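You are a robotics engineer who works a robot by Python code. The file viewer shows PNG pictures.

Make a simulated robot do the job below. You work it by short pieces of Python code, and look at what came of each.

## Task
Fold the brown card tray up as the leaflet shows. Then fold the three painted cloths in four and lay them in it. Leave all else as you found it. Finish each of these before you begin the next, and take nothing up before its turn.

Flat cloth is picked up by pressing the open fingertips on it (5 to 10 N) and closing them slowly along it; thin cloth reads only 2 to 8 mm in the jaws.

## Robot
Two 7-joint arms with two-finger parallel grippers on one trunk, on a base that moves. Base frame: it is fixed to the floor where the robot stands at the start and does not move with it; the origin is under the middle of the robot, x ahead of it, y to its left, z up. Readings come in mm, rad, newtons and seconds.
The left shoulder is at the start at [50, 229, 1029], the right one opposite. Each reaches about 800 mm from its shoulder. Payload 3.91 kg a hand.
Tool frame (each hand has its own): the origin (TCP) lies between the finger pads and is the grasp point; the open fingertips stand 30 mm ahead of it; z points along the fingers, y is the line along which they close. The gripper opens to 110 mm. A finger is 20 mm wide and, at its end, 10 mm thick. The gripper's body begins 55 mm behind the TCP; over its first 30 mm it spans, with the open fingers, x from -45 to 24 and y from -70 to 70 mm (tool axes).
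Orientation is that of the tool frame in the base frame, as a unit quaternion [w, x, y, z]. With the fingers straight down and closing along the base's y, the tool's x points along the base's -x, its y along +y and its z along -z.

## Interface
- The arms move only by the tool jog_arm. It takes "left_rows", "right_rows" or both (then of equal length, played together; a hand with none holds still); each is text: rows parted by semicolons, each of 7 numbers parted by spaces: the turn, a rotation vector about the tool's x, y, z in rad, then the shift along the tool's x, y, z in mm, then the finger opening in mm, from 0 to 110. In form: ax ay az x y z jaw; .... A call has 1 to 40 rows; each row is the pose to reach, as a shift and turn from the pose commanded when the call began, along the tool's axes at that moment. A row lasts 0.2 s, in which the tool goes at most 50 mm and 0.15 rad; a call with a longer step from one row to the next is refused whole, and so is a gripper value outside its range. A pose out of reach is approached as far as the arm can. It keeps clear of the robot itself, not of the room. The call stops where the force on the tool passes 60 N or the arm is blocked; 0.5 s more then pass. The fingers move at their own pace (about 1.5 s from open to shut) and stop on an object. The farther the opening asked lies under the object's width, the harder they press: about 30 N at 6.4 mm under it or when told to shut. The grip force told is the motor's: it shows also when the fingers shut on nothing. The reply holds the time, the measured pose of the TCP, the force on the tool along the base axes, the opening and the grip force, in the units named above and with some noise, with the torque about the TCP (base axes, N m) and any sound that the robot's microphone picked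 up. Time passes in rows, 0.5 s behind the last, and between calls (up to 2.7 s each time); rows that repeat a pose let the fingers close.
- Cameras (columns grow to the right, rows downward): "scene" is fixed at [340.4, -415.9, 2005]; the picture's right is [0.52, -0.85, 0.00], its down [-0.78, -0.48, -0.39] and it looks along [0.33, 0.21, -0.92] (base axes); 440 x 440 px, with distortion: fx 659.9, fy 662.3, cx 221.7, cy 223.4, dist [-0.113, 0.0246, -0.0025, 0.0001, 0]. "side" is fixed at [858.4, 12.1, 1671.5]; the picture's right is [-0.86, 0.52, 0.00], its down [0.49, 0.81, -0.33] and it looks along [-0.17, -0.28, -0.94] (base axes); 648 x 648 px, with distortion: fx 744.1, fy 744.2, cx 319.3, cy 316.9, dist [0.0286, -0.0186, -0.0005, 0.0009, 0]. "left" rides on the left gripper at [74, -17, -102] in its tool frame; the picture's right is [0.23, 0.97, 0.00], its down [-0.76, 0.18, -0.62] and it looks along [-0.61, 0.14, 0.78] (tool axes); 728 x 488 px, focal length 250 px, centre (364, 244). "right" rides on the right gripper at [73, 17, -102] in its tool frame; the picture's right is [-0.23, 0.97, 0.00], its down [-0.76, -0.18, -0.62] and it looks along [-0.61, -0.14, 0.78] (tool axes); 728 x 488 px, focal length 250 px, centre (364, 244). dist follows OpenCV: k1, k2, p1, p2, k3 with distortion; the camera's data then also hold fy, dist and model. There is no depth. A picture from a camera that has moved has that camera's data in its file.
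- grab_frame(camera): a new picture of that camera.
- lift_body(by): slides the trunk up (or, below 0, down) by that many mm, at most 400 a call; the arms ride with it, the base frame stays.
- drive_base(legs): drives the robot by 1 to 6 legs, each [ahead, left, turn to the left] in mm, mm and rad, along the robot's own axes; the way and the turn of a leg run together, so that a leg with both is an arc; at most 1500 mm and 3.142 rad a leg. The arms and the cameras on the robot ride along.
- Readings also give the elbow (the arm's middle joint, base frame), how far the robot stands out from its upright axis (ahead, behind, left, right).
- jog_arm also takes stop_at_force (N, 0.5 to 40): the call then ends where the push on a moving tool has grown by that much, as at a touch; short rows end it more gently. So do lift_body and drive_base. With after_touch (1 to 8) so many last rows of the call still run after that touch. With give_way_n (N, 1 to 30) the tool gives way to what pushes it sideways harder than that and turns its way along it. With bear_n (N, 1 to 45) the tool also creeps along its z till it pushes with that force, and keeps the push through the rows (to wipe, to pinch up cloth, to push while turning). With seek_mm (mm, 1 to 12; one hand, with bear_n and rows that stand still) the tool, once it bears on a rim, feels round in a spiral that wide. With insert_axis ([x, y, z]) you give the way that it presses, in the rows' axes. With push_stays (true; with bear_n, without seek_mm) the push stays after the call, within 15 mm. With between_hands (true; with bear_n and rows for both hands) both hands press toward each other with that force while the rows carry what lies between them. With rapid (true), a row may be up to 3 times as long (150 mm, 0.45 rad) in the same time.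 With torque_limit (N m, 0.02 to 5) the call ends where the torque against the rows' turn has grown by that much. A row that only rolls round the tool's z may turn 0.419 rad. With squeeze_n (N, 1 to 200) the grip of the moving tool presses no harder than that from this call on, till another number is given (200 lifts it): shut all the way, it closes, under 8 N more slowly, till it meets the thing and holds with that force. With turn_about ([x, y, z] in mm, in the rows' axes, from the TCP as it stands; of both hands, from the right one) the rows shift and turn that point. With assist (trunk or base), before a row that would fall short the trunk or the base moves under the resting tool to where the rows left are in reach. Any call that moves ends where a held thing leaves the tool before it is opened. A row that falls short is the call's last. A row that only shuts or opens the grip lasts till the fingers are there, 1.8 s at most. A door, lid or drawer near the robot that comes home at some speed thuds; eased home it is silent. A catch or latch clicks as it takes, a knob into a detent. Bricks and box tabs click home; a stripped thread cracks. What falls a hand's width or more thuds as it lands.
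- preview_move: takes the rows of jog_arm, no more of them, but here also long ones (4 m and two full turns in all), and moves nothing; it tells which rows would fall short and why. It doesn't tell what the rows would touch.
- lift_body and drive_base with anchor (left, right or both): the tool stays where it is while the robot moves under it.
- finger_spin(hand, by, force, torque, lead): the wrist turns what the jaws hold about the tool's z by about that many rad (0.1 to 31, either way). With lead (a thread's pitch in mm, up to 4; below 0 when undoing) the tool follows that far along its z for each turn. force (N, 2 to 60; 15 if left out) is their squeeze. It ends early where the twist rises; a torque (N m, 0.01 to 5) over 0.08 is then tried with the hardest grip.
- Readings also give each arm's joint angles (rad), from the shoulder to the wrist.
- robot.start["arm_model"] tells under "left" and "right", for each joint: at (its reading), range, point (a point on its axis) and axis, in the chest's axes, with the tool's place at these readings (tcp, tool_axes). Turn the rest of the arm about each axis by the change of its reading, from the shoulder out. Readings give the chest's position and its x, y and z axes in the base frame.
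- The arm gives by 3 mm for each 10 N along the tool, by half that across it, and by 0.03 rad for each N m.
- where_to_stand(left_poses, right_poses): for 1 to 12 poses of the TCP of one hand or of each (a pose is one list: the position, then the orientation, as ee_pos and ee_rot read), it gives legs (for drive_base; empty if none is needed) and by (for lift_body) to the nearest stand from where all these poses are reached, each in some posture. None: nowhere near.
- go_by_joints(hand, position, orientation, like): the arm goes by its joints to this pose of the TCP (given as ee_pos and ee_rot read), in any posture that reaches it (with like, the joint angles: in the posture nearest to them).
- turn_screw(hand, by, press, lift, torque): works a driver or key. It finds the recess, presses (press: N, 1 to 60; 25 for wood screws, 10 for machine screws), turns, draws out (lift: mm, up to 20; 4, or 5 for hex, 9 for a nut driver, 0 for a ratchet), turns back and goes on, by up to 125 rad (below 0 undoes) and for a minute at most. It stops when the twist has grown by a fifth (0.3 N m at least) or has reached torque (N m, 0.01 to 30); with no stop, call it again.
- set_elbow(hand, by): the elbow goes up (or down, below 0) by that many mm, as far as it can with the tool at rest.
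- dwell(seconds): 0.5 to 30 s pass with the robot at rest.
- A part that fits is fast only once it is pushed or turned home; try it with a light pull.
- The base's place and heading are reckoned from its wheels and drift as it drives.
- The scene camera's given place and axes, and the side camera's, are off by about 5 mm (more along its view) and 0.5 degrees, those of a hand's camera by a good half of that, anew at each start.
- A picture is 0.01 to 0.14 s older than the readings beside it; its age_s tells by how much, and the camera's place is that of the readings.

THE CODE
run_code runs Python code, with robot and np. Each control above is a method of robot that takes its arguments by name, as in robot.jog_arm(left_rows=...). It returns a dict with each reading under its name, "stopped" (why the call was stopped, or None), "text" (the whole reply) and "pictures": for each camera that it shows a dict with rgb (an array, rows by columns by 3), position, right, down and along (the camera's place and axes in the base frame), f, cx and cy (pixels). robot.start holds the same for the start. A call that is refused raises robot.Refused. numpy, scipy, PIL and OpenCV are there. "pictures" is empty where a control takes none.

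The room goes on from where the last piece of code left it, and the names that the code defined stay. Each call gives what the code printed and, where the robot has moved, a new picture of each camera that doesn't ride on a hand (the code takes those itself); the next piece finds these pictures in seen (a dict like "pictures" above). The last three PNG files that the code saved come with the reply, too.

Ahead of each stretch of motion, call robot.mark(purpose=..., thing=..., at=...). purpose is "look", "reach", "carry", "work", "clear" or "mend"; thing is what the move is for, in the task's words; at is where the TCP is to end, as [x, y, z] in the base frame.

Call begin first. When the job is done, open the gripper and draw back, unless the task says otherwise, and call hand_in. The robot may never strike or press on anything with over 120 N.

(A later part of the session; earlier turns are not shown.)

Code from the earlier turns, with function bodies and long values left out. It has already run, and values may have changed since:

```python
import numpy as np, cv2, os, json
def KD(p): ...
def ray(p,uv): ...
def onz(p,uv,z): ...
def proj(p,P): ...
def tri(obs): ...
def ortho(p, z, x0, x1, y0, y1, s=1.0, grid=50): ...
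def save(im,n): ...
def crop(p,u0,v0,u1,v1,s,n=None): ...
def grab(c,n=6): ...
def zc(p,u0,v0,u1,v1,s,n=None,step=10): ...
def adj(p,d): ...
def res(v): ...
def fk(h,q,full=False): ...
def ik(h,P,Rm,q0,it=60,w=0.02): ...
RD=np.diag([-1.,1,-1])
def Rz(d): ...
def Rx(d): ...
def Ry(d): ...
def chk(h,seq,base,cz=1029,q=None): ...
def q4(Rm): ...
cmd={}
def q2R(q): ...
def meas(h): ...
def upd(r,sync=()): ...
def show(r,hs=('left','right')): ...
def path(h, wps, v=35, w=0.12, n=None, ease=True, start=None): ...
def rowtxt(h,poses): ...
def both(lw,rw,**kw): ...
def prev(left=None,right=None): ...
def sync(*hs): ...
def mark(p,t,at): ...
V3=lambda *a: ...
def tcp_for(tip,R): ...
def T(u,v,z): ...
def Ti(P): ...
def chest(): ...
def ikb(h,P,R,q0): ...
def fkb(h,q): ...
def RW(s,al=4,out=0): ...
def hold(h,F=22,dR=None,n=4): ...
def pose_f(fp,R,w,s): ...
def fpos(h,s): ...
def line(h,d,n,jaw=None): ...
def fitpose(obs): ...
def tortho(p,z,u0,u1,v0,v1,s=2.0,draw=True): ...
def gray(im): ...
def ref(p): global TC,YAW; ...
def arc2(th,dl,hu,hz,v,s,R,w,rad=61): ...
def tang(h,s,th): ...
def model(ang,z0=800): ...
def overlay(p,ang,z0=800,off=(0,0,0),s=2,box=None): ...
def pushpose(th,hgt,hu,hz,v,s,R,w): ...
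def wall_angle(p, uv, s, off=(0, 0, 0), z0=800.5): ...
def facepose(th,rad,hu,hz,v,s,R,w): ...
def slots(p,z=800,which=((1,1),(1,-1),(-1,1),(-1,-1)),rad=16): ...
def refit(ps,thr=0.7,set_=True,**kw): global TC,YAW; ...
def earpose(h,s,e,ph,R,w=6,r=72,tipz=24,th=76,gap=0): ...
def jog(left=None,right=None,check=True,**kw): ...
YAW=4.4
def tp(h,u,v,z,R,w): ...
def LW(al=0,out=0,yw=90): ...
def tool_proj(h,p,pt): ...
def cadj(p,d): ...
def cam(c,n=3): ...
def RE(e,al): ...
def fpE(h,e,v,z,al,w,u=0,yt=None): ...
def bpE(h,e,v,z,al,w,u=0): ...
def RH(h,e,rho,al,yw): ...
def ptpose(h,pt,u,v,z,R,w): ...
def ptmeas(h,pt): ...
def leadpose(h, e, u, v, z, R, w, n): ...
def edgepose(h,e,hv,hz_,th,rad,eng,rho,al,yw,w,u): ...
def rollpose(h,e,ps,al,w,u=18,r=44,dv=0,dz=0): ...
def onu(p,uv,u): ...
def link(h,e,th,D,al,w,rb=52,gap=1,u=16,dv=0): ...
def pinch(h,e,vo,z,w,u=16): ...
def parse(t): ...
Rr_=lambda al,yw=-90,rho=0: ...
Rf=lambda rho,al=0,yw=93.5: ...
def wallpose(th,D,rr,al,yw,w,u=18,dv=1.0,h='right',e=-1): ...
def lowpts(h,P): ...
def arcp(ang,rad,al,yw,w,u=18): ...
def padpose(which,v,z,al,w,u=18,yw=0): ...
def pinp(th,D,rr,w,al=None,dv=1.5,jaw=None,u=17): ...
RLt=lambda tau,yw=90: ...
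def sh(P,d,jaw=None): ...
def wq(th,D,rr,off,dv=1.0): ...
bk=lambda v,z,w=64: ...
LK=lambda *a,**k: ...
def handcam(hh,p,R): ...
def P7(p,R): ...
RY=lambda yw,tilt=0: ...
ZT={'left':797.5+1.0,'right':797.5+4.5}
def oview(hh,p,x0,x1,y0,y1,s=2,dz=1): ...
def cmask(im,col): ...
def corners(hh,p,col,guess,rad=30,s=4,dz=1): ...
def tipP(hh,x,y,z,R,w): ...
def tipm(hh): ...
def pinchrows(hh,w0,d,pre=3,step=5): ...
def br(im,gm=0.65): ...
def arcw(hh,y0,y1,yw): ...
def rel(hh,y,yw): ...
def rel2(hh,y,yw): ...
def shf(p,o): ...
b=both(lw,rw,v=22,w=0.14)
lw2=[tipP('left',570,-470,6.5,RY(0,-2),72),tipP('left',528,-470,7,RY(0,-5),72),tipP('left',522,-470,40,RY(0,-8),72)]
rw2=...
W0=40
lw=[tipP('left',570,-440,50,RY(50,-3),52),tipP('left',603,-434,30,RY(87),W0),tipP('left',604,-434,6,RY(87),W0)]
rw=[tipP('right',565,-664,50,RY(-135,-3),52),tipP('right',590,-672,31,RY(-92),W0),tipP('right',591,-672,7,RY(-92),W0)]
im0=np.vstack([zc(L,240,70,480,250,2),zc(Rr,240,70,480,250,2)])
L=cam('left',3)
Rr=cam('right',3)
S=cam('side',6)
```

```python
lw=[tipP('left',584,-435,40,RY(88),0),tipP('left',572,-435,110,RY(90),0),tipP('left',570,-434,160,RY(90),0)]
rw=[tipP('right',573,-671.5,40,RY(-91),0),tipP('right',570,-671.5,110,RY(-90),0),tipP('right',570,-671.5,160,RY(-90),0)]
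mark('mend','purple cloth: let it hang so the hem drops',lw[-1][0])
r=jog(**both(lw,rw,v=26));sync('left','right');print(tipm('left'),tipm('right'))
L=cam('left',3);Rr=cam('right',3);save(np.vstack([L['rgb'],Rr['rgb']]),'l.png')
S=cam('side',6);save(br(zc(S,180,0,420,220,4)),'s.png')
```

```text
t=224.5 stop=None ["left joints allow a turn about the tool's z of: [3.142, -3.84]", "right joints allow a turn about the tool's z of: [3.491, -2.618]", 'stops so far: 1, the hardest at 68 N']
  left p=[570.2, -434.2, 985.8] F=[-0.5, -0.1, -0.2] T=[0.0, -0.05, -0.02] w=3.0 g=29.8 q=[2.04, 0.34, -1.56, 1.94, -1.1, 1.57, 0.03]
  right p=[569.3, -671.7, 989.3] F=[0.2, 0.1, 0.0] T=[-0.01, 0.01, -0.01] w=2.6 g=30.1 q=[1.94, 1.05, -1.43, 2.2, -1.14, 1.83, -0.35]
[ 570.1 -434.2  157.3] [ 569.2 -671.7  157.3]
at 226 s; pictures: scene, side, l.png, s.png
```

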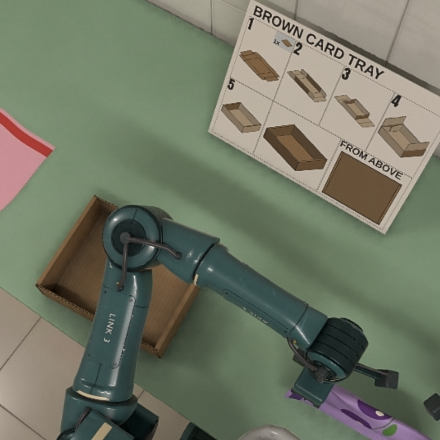

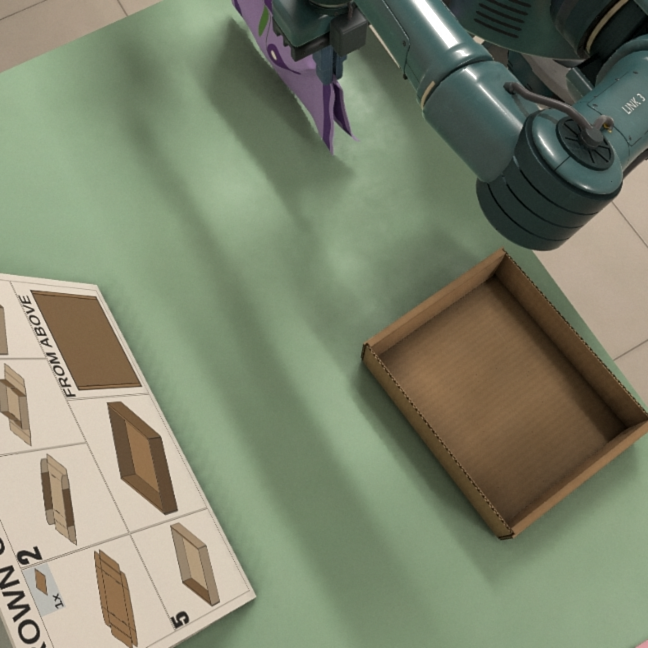

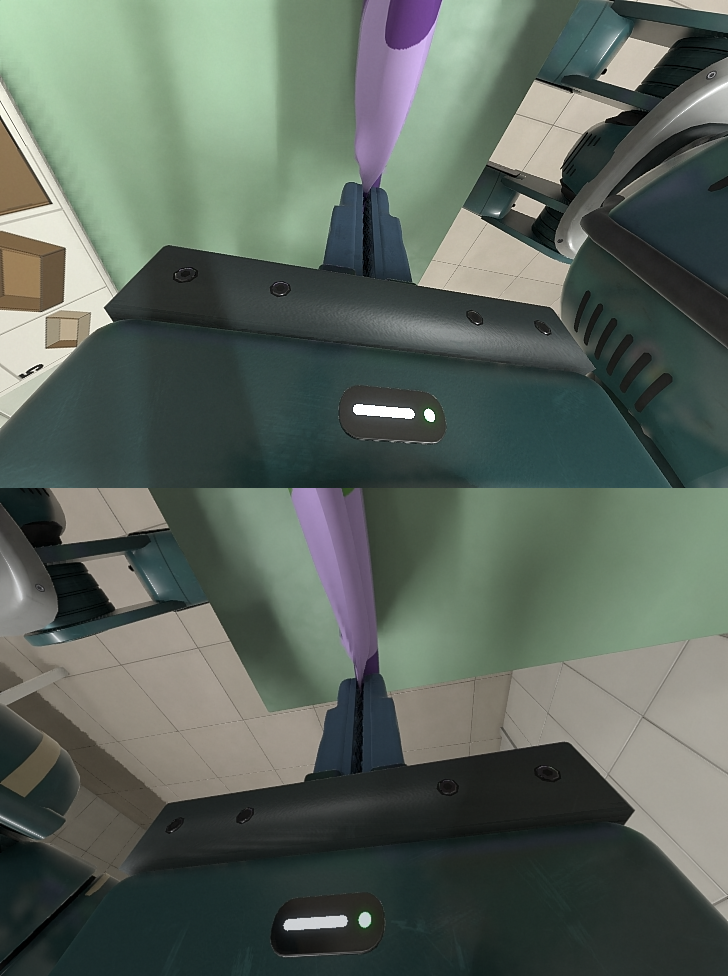

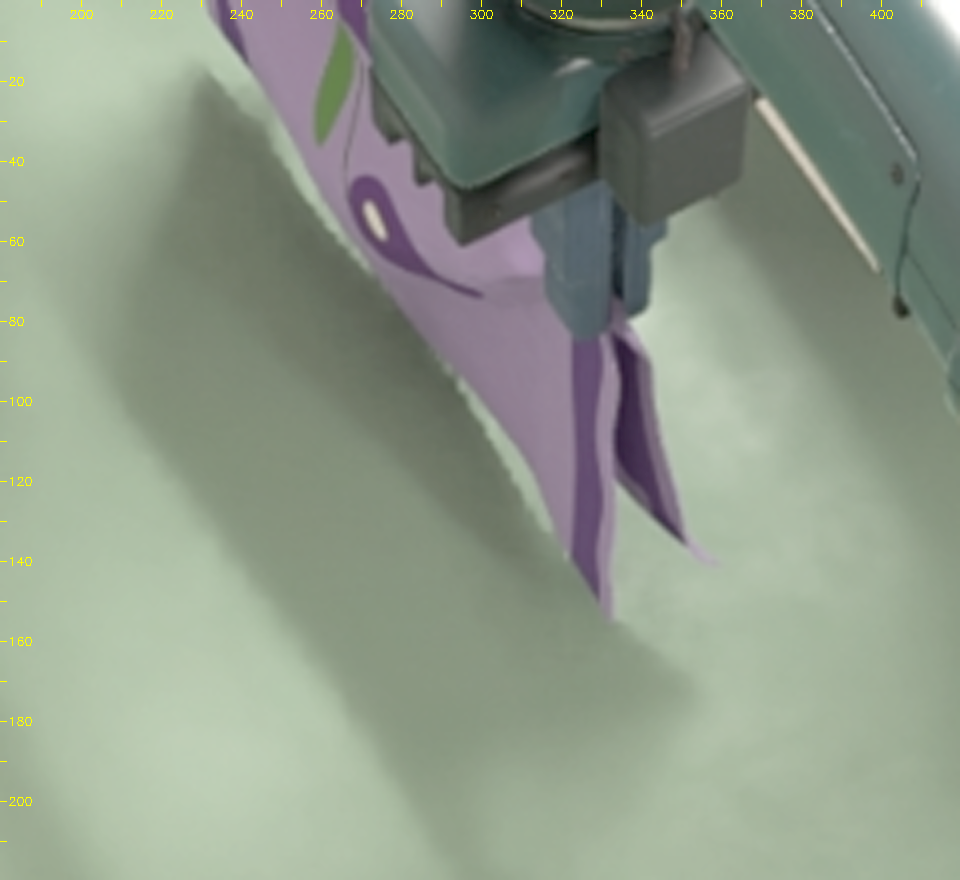

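```python
lay=[(584,139,0),(612,117,-4),(650,72,-12),(686,28,-20),(704,11,-24)]
lw=[tipP('left',x,-434,z,RY(90,t),0) for x,z,t in lay];rw=[tipP('right',x,-672,z+1,RY(-90,t),0) for x,z,t in lay]
b=both(lw,rw,v=20)
for hh,y,yw,dz in(('left',-434,90,0),('right',-672,-90,1)):
    b[hh]+=[tipP(hh,705,y,14+dz,RY(yw,-24),16),tipP(hh,712,y,24+dz,RY(yw,-24),26),tipP(hh,722,y,48,RY(yw,-22),34),tipP(hh,722,y,72,RY(yw,-16),40),tipP(hh,716,y,84,RY(yw,-12),44)]
mark('mend','purple cloth: lay it down folded in two',b['left'][-6][0])
r=jog(**b);print(tipm('left'),tipm('right'))
L=cam('left',3);Rr=cam('right',3);save(np.vstack([L['rgb'],Rr['rgb']]),'l.png')
S=cam('side',6);save(ortho(S,802,500,780,-730,-370,2.5),'s.png')
```

```text
t=230.2 stop=None ["left joints allow a turn about the tool's z of: [2.443, -3.84]", "right joints allow a turn about the tool's z of: [3.84, -2.269]", 'stops so far: 1, the hardest at 68 N']
  left p=[722.4, -433.0, 912.2] F=[-0.3, -0.3, 0.2] T=[0.04, -0.04, -0.01] w=44.2 g=0.1 q=[1.78, 0.18, -1.68, 1.25, -1.17, 1.67, -0.5]
  right p=[722.4, -672.2, 915.4] F=[0.1, 0.0, 0.3] T=[-0.02, 0.0, -0.01] w=44.5 g=0.1 q=[1.79, 0.73, -1.68, 1.51, -1.26, 1.77, -0.78]
[ 716.2 -433.    84.3] [ 716.2 -672.2   84. ]
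at 230 s; pictures: scene, side, l.png, s.png
```

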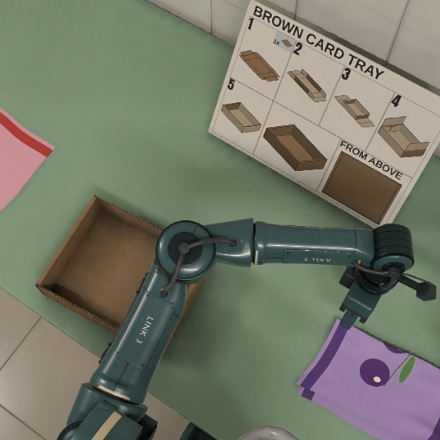

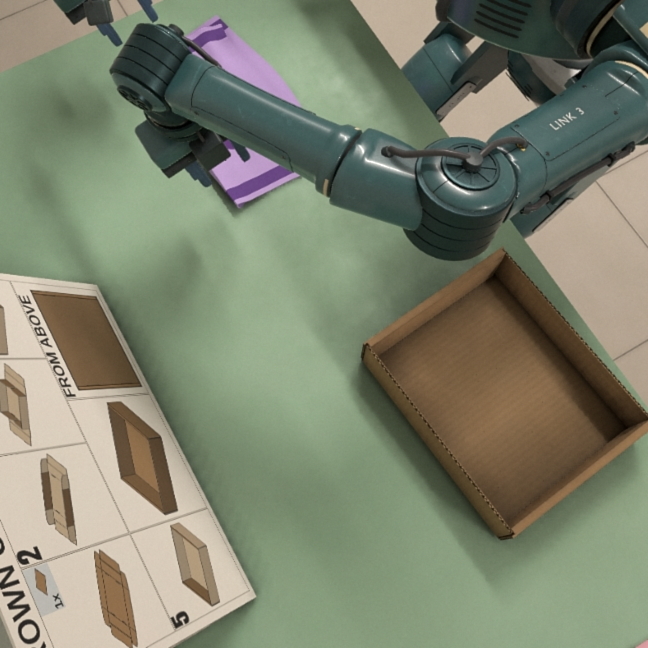

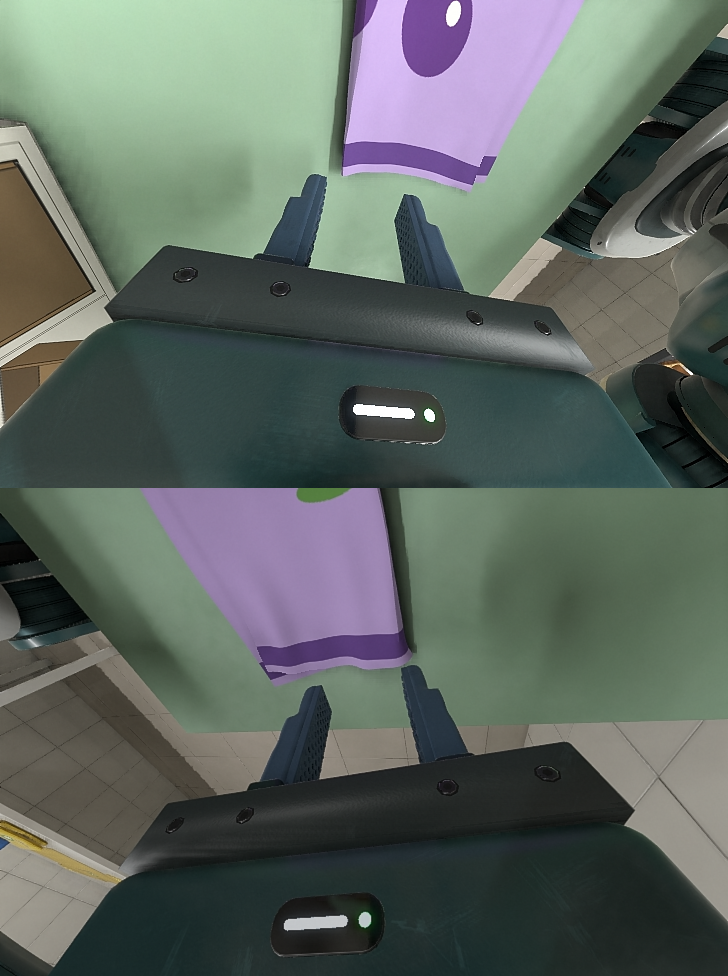

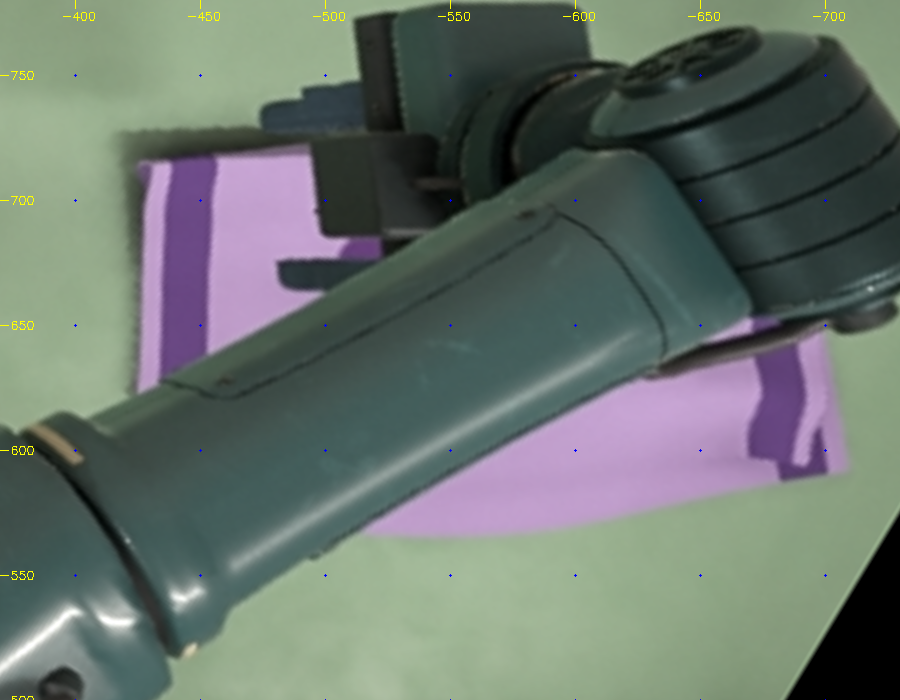

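```python
L=cam('left',5);Rr=cam('right',5);Sc=cam('scene',8)
save(np.hstack([oview('left',L,530,780,-560,-380,3,dz=4),oview('right',Rr,530,780,-730,-550,3,dz=4)]),'l.png')
save(ortho(Sc,802,530,780,-730,-380,2.5),'s.png')
save(np.vstack([zc(L,320,100,540,220,4),zc(Rr,220,100,440,220,4)]),'r.png')
```

```text
at 230 s; pictures: l.png, s.png, r.png
```

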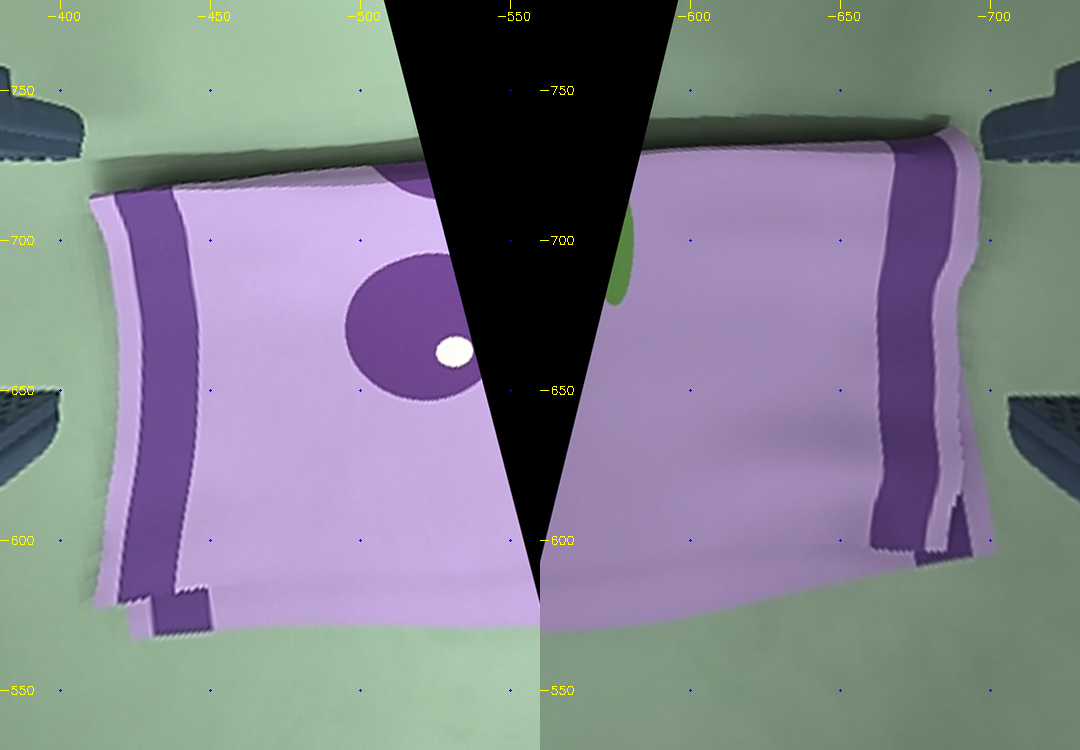

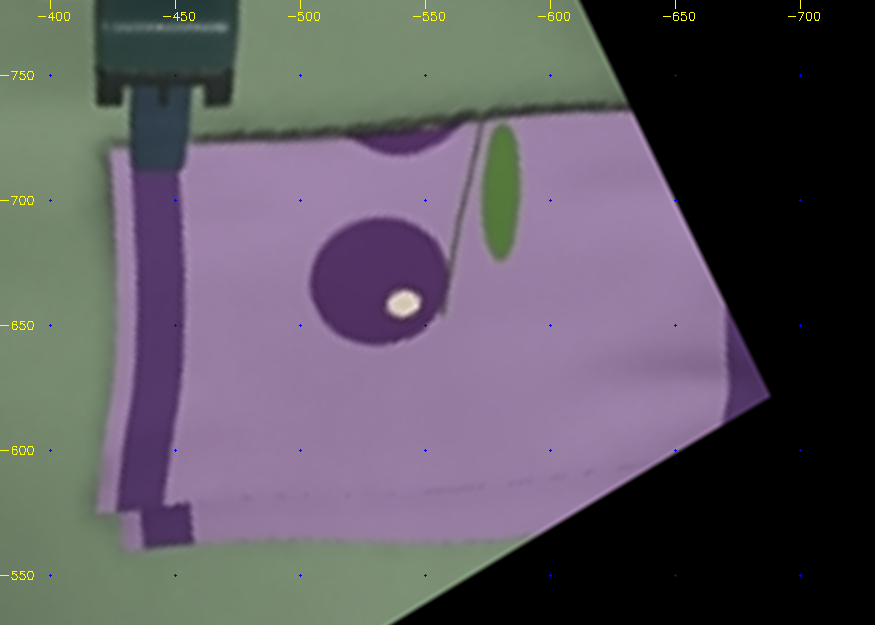

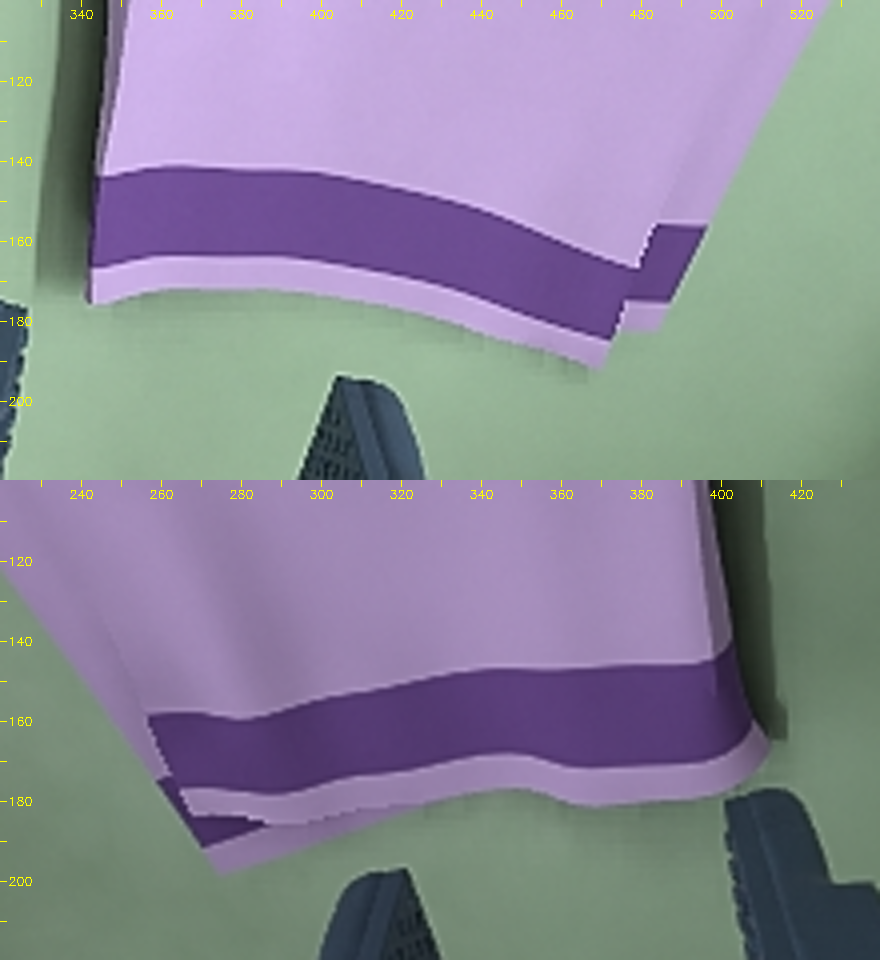

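```python
def RX(yw,lean,roll=0,psi=0): return Rz(psi)@Rx(roll)@Ry(-lean)@Rz(yw)@RD
W0=70;psi=3
RN=RX(0,12,0,psi);RF=RX(-180,-12,0,psi)
lw=[tipP('left',640,-470,72,RY(42,2),58),tipP('left',604,-548,42,RX(2,11,0,psi),W0),tipP('left',604,-556,8,RN,W0)]
rw=[tipP('right',722,-630,74,RY(-135,-12),58),tipP('right',708,-558,50,RX(-178,-12,0,psi),W0),tipP('right',706,-551,10,RF,W0)]
mark('reach','purple cloth: ends of its middle line',lw[-1][0])
r=jog(**both(lw,rw,v=24,w=0.14))
print(tipm('left'),tipm('right'))
L=cam('left',3);Rr=cam('right',3);save(np.vstack([L['rgb'],Rr['rgb']]),'l.png')
```

```text
t=233.4 stop=None ["left joints allow a turn about the tool's z of: [1.571, -4.363]", "right joints allow a turn about the tool's z of: [2.269, -4.014]", 'stops so far: 1, the hardest at 68 N']
  left p=[598.7, -555.8, 835.5] F=[-0.4, -0.3, -0.1] T=[0.03, -0.04, 0.01] w=68.5 g=0.0 q=[1.74, -0.09, -1.75, 1.71, -1.63, 1.41, -1.28]
  right p=[712.7, -551.2, 841.7] F=[0.0, 0.2, 1.0] T=[0.0, 0.03, 0.01] w=70.3 g=0.1 q=[1.75, 0.44, -1.84, 1.5, -1.22, 1.51, 0.95]
[ 605.  -555.5    7.7] [ 706.5 -551.5   10.3]
at 233 s; pictures: scene, side, l.png
```

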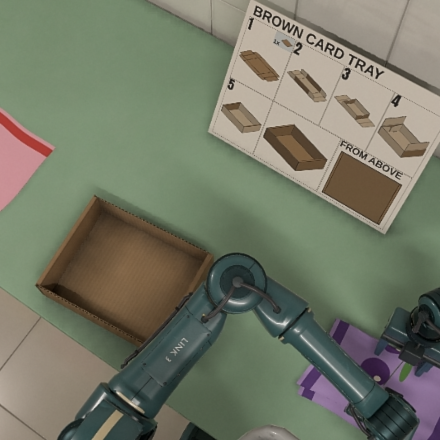

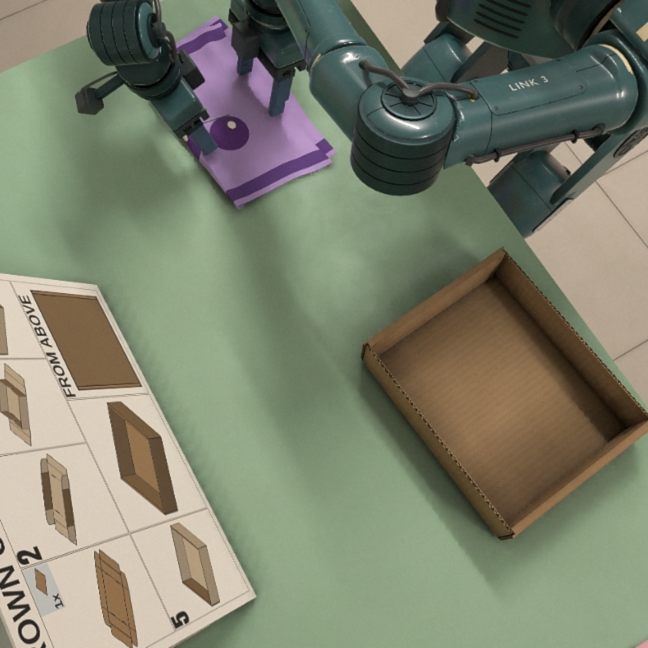

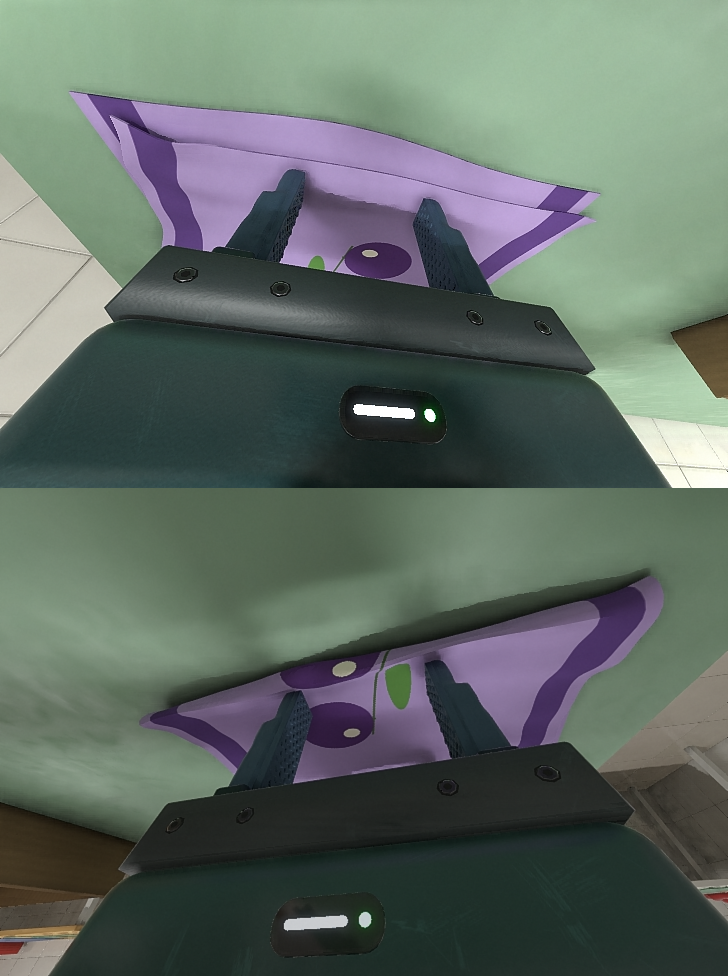

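```python
mark('work','purple cloth: pinch its middle line',cmd['left'][0])
r=jog(left=pinchrows('left',W0,(0,0,0),pre=4,step=7),right=pinchrows('right',W0,(0,0,0),pre=4,step=7),bear_n=8,squeeze_n=25)
print(tipm('left'),tipm('right'))
L=cam('left',3);Rr=cam('right',3);save(np.vstack([L['rgb'],Rr['rgb']]),'l.png')
S=cam('side',6);save(br(zc(S,120,0,360,220,4)),'s.png')
```

```text
t=238.1 stop=None ["left joints allow a turn about the tool's z of: [1.571, -4.363]", "right joints allow a turn about the tool's z of: [2.269, -4.014]", 'stops so far: 1, the hardest at 68 N']
  left p=[599.8, -555.9, 832.0] F=[-0.3, 0.4, 8.4] T=[0.03, -0.03, 0.0] w=9.0 g=21.1 q=[1.74, -0.09, -1.76, 1.7, -1.64, 1.41, -1.27]
  right p=[710.1, -551.1, 835.9] F=[-0.5, -1.4, 8.2] T=[0.0, 0.01, 0.0] w=3.5 g=29.6 q=[1.74, 0.44, -1.84, 1.5, -1.23, 1.5, 0.96]
[ 606.2 -555.5    4.2] [ 703.8 -551.4    4.6]
at 238 s; pictures: scene, side, l.png, s.png
```

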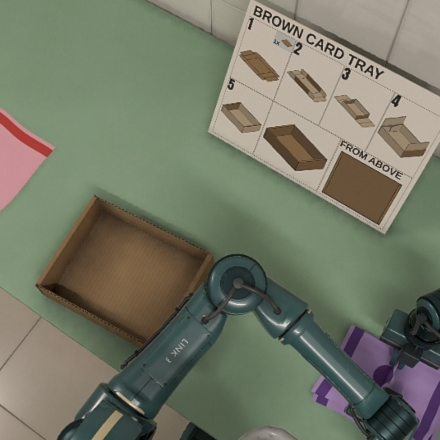

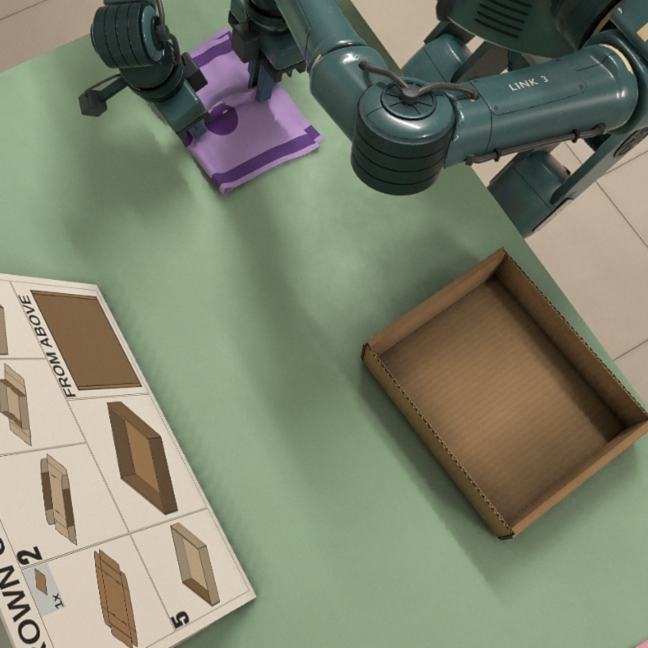

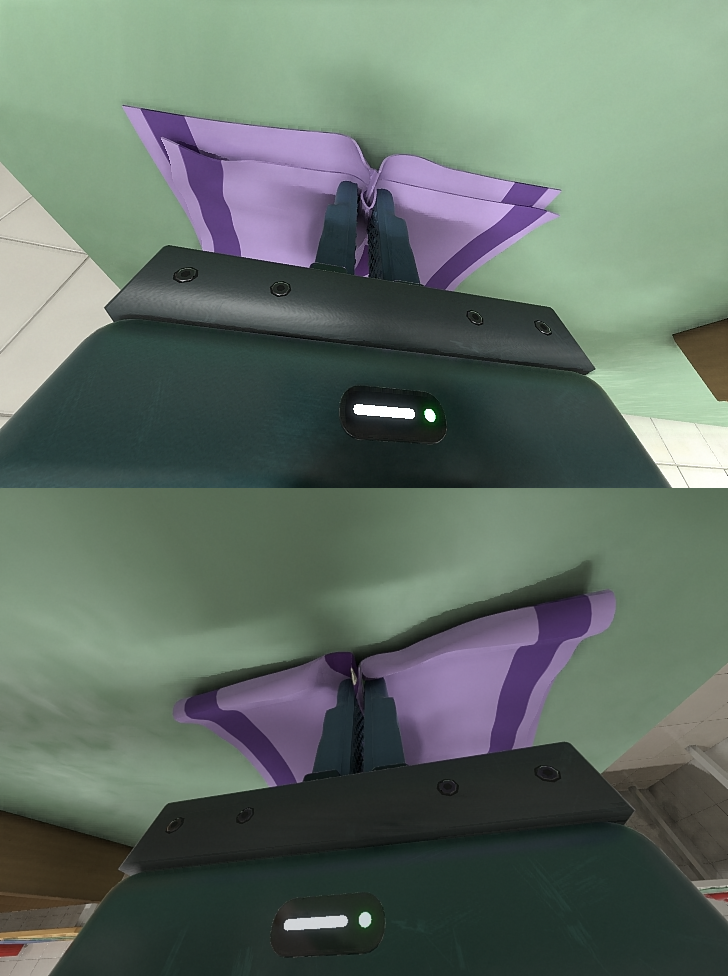

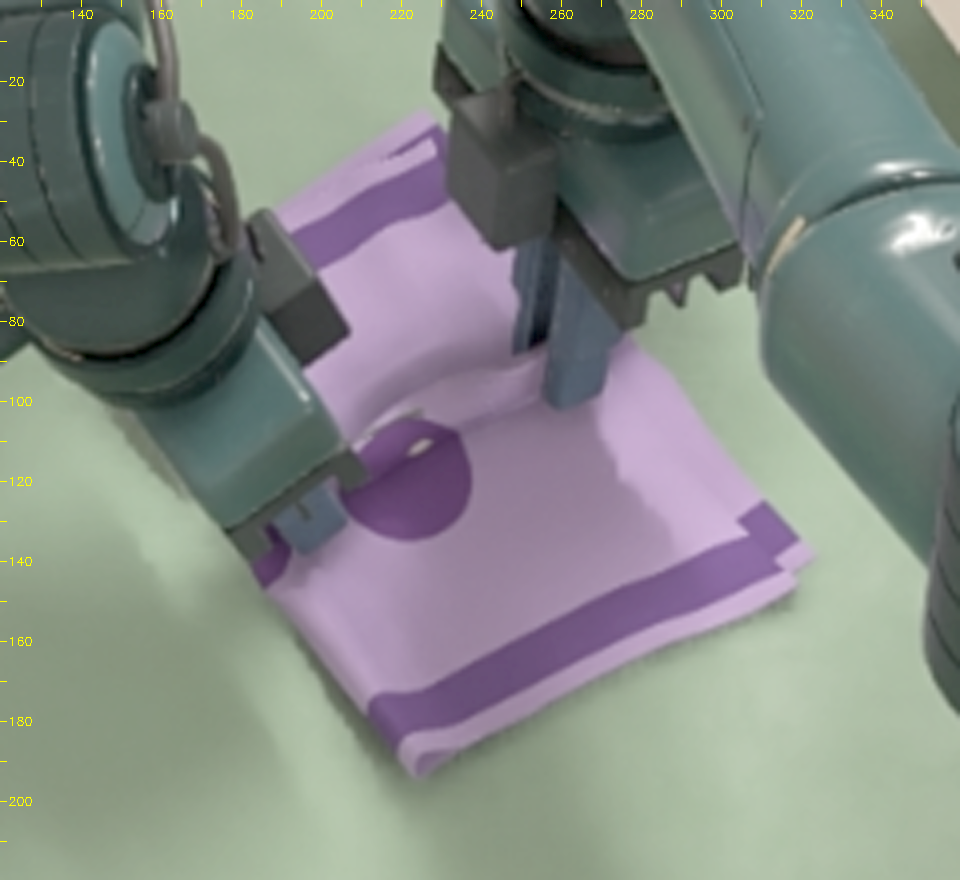

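```python
lw=[tipP('left',605,-555.5,40,RN,0),tipP('left',604,-552,140,RX(0,12,0,4),0),tipP('left',604,-535,215,RX(0,12,0,4.3),0)]
rw=[tipP('right',705,-551,40,RF,0),tipP('right',705,-545,140,RX(-180,-12,0,4),0),tipP('right',705,-527.5,215,RX(-180,-12,0,4.3),0)]
mark('carry','purple cloth: lift it, folded in four',lw[-1][0])
r=jog(**both(lw,rw,v=26));sync('left','right');print(tipm('left'),tipm('right'))
L=cam('left',3);Rr=cam('right',3);save(np.vstack([L['rgb'],Rr['rgb']]),'l.png')
S=cam('side',6);save(br(zc(S,120,0,360,220,4)),'s.png')
```

```text
! left off by [ 2.3  0.7 -3.9]
  ! right off by [-0.3 -0.3 -3.6]
t=240.5 stop=None ["left joints allow a turn about the tool's z of: [1.571, -4.887]", "right joints allow a turn about the tool's z of: [2.443, -3.84]", 'stops so far: 1, the hardest at 68 N']
  left p=[600.1, -534.8, 1038.9] F=[2.4, -0.1, -0.3] T=[0.04, -0.18, 0.0] w=3.8 g=30.4 q=[2.04, -0.01, -1.41, 1.57, -1.3, 1.74, -1.44]
  right p=[710.9, -527.3, 1042.7] F=[-2.9, -0.3, -0.3] T=[-0.01, 0.06, -0.01] w=3.4 g=29.7 q=[2.08, 0.3, -1.74, 1.24, -0.94, 1.86, 0.89]
[ 606.1 -534.3  211. ] [ 704.5 -527.8  211.4]
at 242 s; pictures: scene, side, l.png, s.png
```

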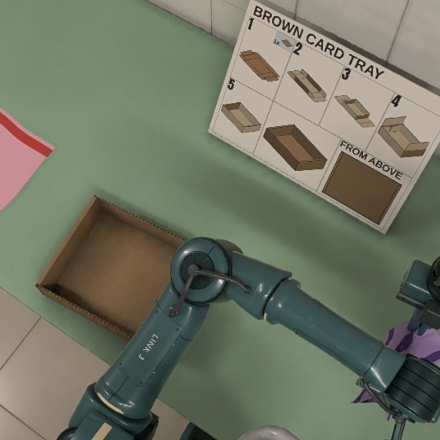

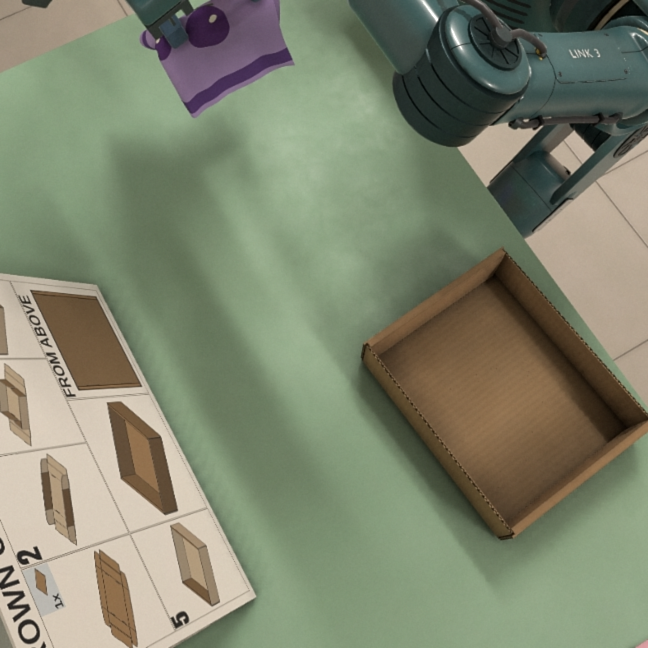

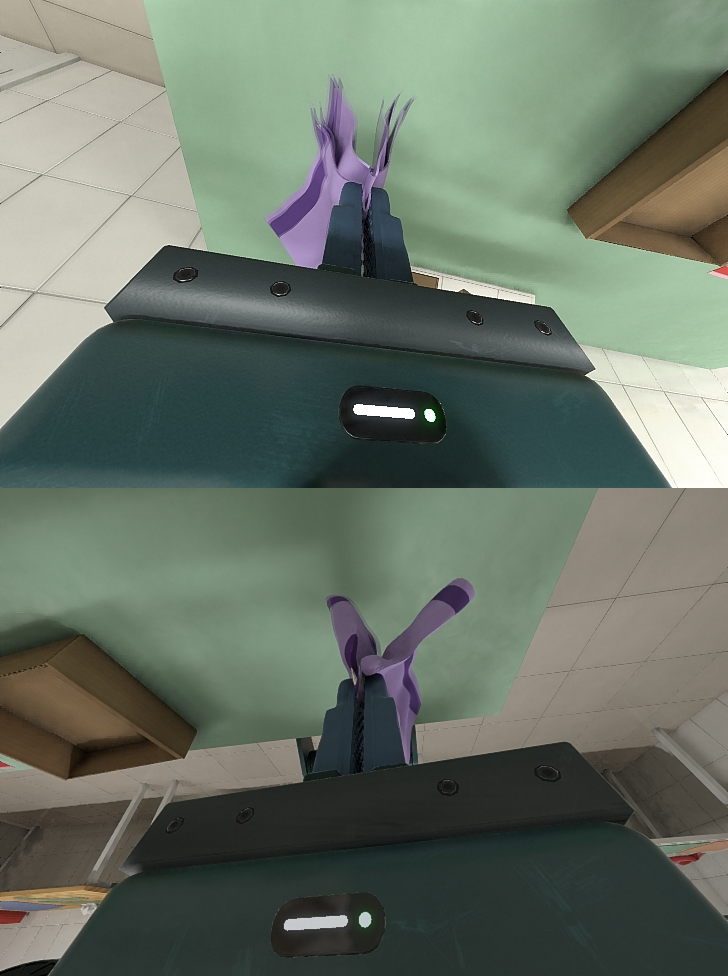

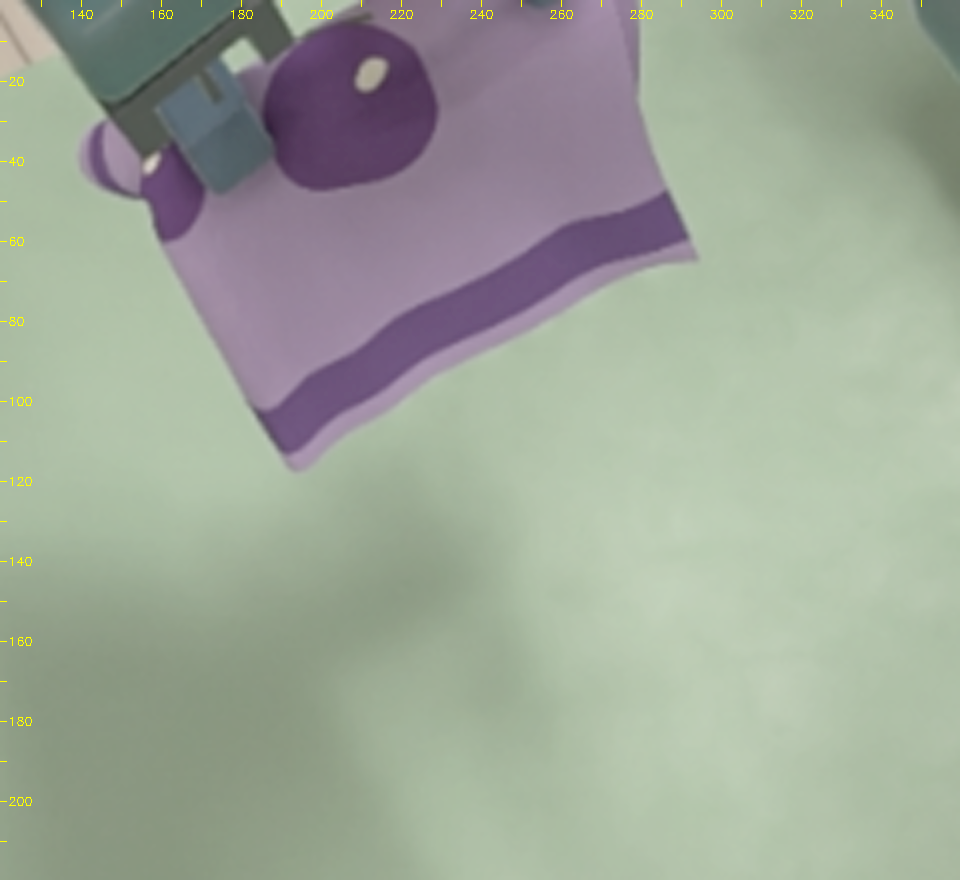

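```python
mark('carry','purple cloth: to the tray',V3(526,-147,1039))
r=robot.drive_base(legs=[[-80,388,0]]);upd(r,('left','right'));show(r);print(r['robot x, y, heading'],tipm('left'),tipm('right'))
L=cam('left',2);Rr=cam('right',2);save(np.vstack([L['rgb'],Rr['rgb']]),'l.png')
```

```text
t=245.8 stop=None ['stops so far: 1, the hardest at 68 N']
  left p=[518.0, -156.8, 1039.4] F=[3.0, 0.1, -0.5] T=[0.02, -0.13, 0.0] w=3.8 g=29.9 q=[2.04, -0.01, -1.41, 1.57, -1.3, 1.74, -1.44]
  right p=[628.9, -148.6, 1042.5] F=[-3.2, -0.3, -0.3] T=[0.0, 0.07, 0.0] w=3.4 g=30.4 q=[2.08, 0.3, -1.74, 1.24, -0.94, 1.86, 0.89]
[162.1, -70.7, -0.0] [ 524.  -156.3  211.5] [ 622.5 -149.1  211.2]
at 247 s; pictures: scene, side, l.png
```

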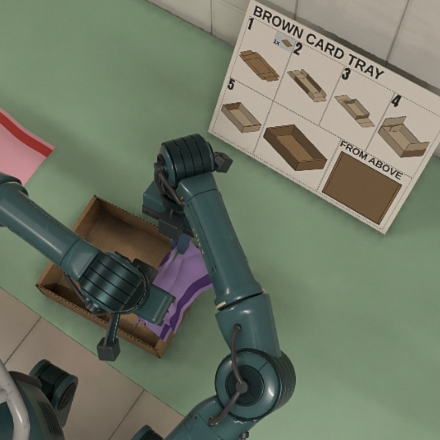

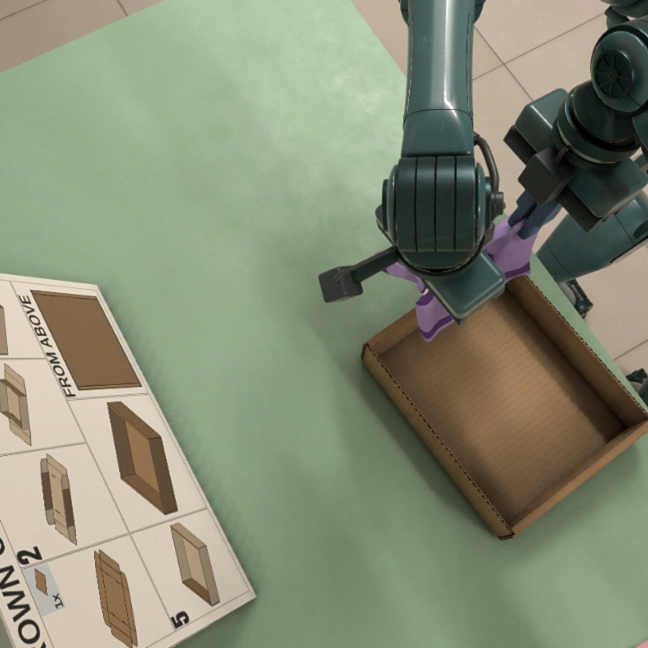

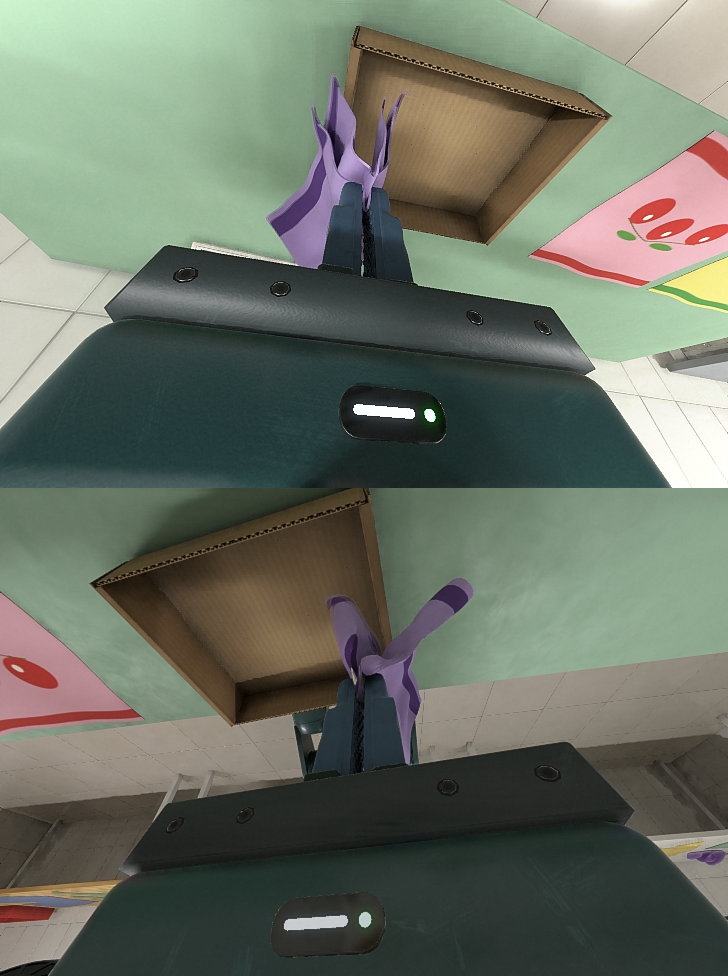

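```python
L=cam('left',4);Rr=cam('right',4);S=cam('side',6);Sc=cam('scene',6)
for uv in[(357,27),(611,117),(488,245)]: print('L',uv,(Ti(onz(L,uv,ZT['left']+2.5+63))).round(1))
for uv in[(92,95),(233,237),(369,0)]: print('R',uv,(Ti(onz(Rr,uv,ZT['right']+2.5+63))).round(1))
Lq=shf(L,V3(-1,7,1));Rq=shf(Rr,V3(0,7,4.5))
for k,o in[('far -y fold corner',[(Lq,(267,216)),(Rq,(468,92))]),('far +y fold corner',[(S,(430,341)),(Rq,(333,110))]),('near +y corner',[(S,(530,273)),(Lq,(404,94))])]:
    X,e=tri(o);print(k,(Ti(X)-[0,0,800]).round(1),e)
print(Ti(tipm('left')).round(1),Ti(tipm('right')).round(1))
save(np.hstack([zc(S,370,190,570,360,4),zc(Sc,110,220,240,356,5)]),'s.png')
```

```text
L (357, 27) [-109.5 -125.2  864. ]
L (611, 117) [-100.6  128.9  864. ]
L (488, 245) [100.9 129.4 864. ]
R (92, 95) [101.2 126.6 867.5]
R (233, 237) [-100.1  123.4  867.5]
R (369, 0) [ 106.6 -128.1  867.5]
far -y fold corner [  54.1 -192.1  131.5] [1.6, 1.6]
far +y fold corner [ 42.6 -86.8  72. ] [0.7, 0.7]
near +y corner [-85.6 -82.7 102.1] [3.8, 3.8]
[ -58.7 -102.8  211.5] [  40.1 -103.   211.2]
at 247 s; pictures: s.png
```

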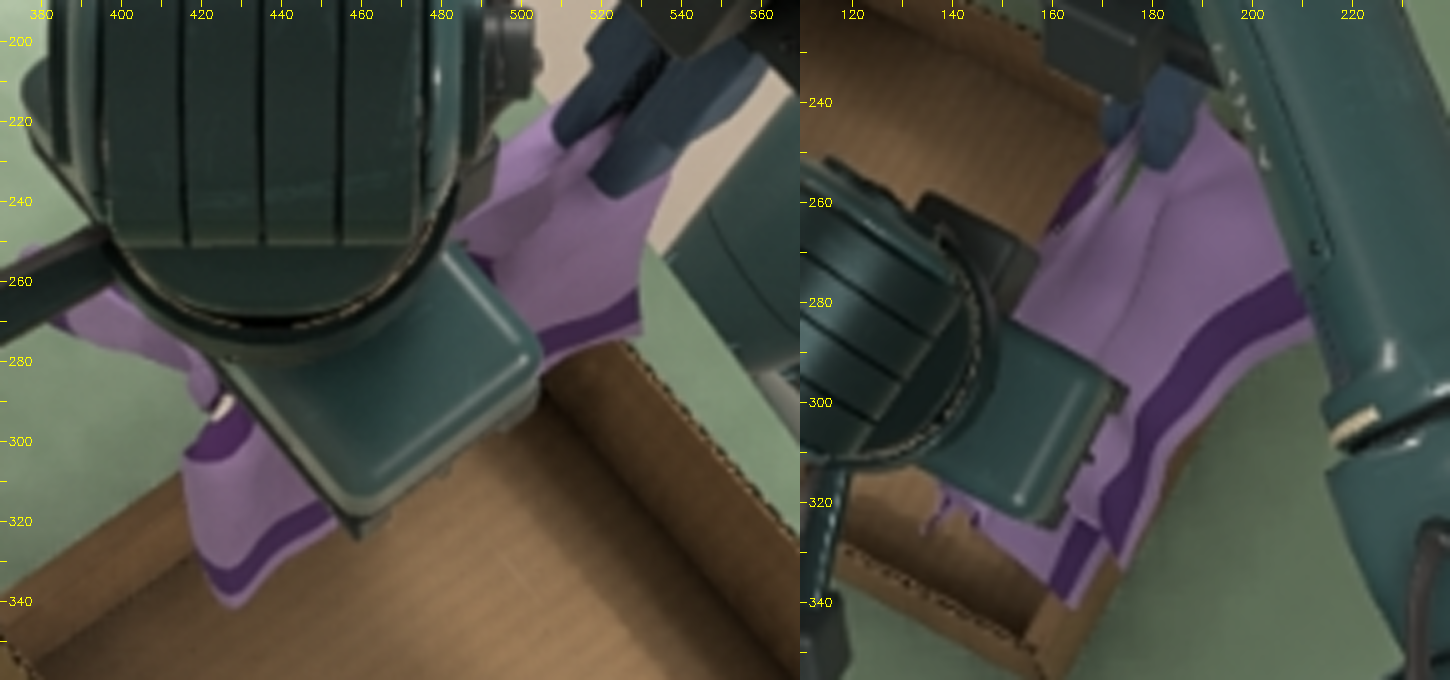

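```python
TO=V3(-1,1.5,0)
def trayP(hh,u,v,z,R,w): 
    P=T(u,v,0)+TO;return tipP(hh,P[0],P[1],z+2.5,R,w)
def layw(lay,un,uf,jaw=0,near='left',lean=12):
    far='right' if near=='left' else 'left';fy=-180 if far=='right' else 180
    return {near:[trayP(near,un,v,z,RX(0,lean,-ro,YAW),jaw) for v,z,ro in lay],far:[trayP(far,uf,v,z,RX(fy,-lean,-ro,YAW),jaw) for v,z,ro in lay]}
lay=[(-66,168,13),(-48,135,21),(-15,108,23),(25,70,21),(52,35,17),(64,16,14)]
d=layw(lay,-44.5,53);b=both(d['left'],d['right'],v=20)
print(len(b['left']),d['left'][-1][1][:,2].round(2))
print(robot.preview_move(left_rows=rowtxt('left',b['left']),right_rows=rowtxt('right',b['right']))['text'])
```

```text
15 [ 0.22 -0.22 -0.95]
every row is in reach
at 247 s; pictures: scene, side
```

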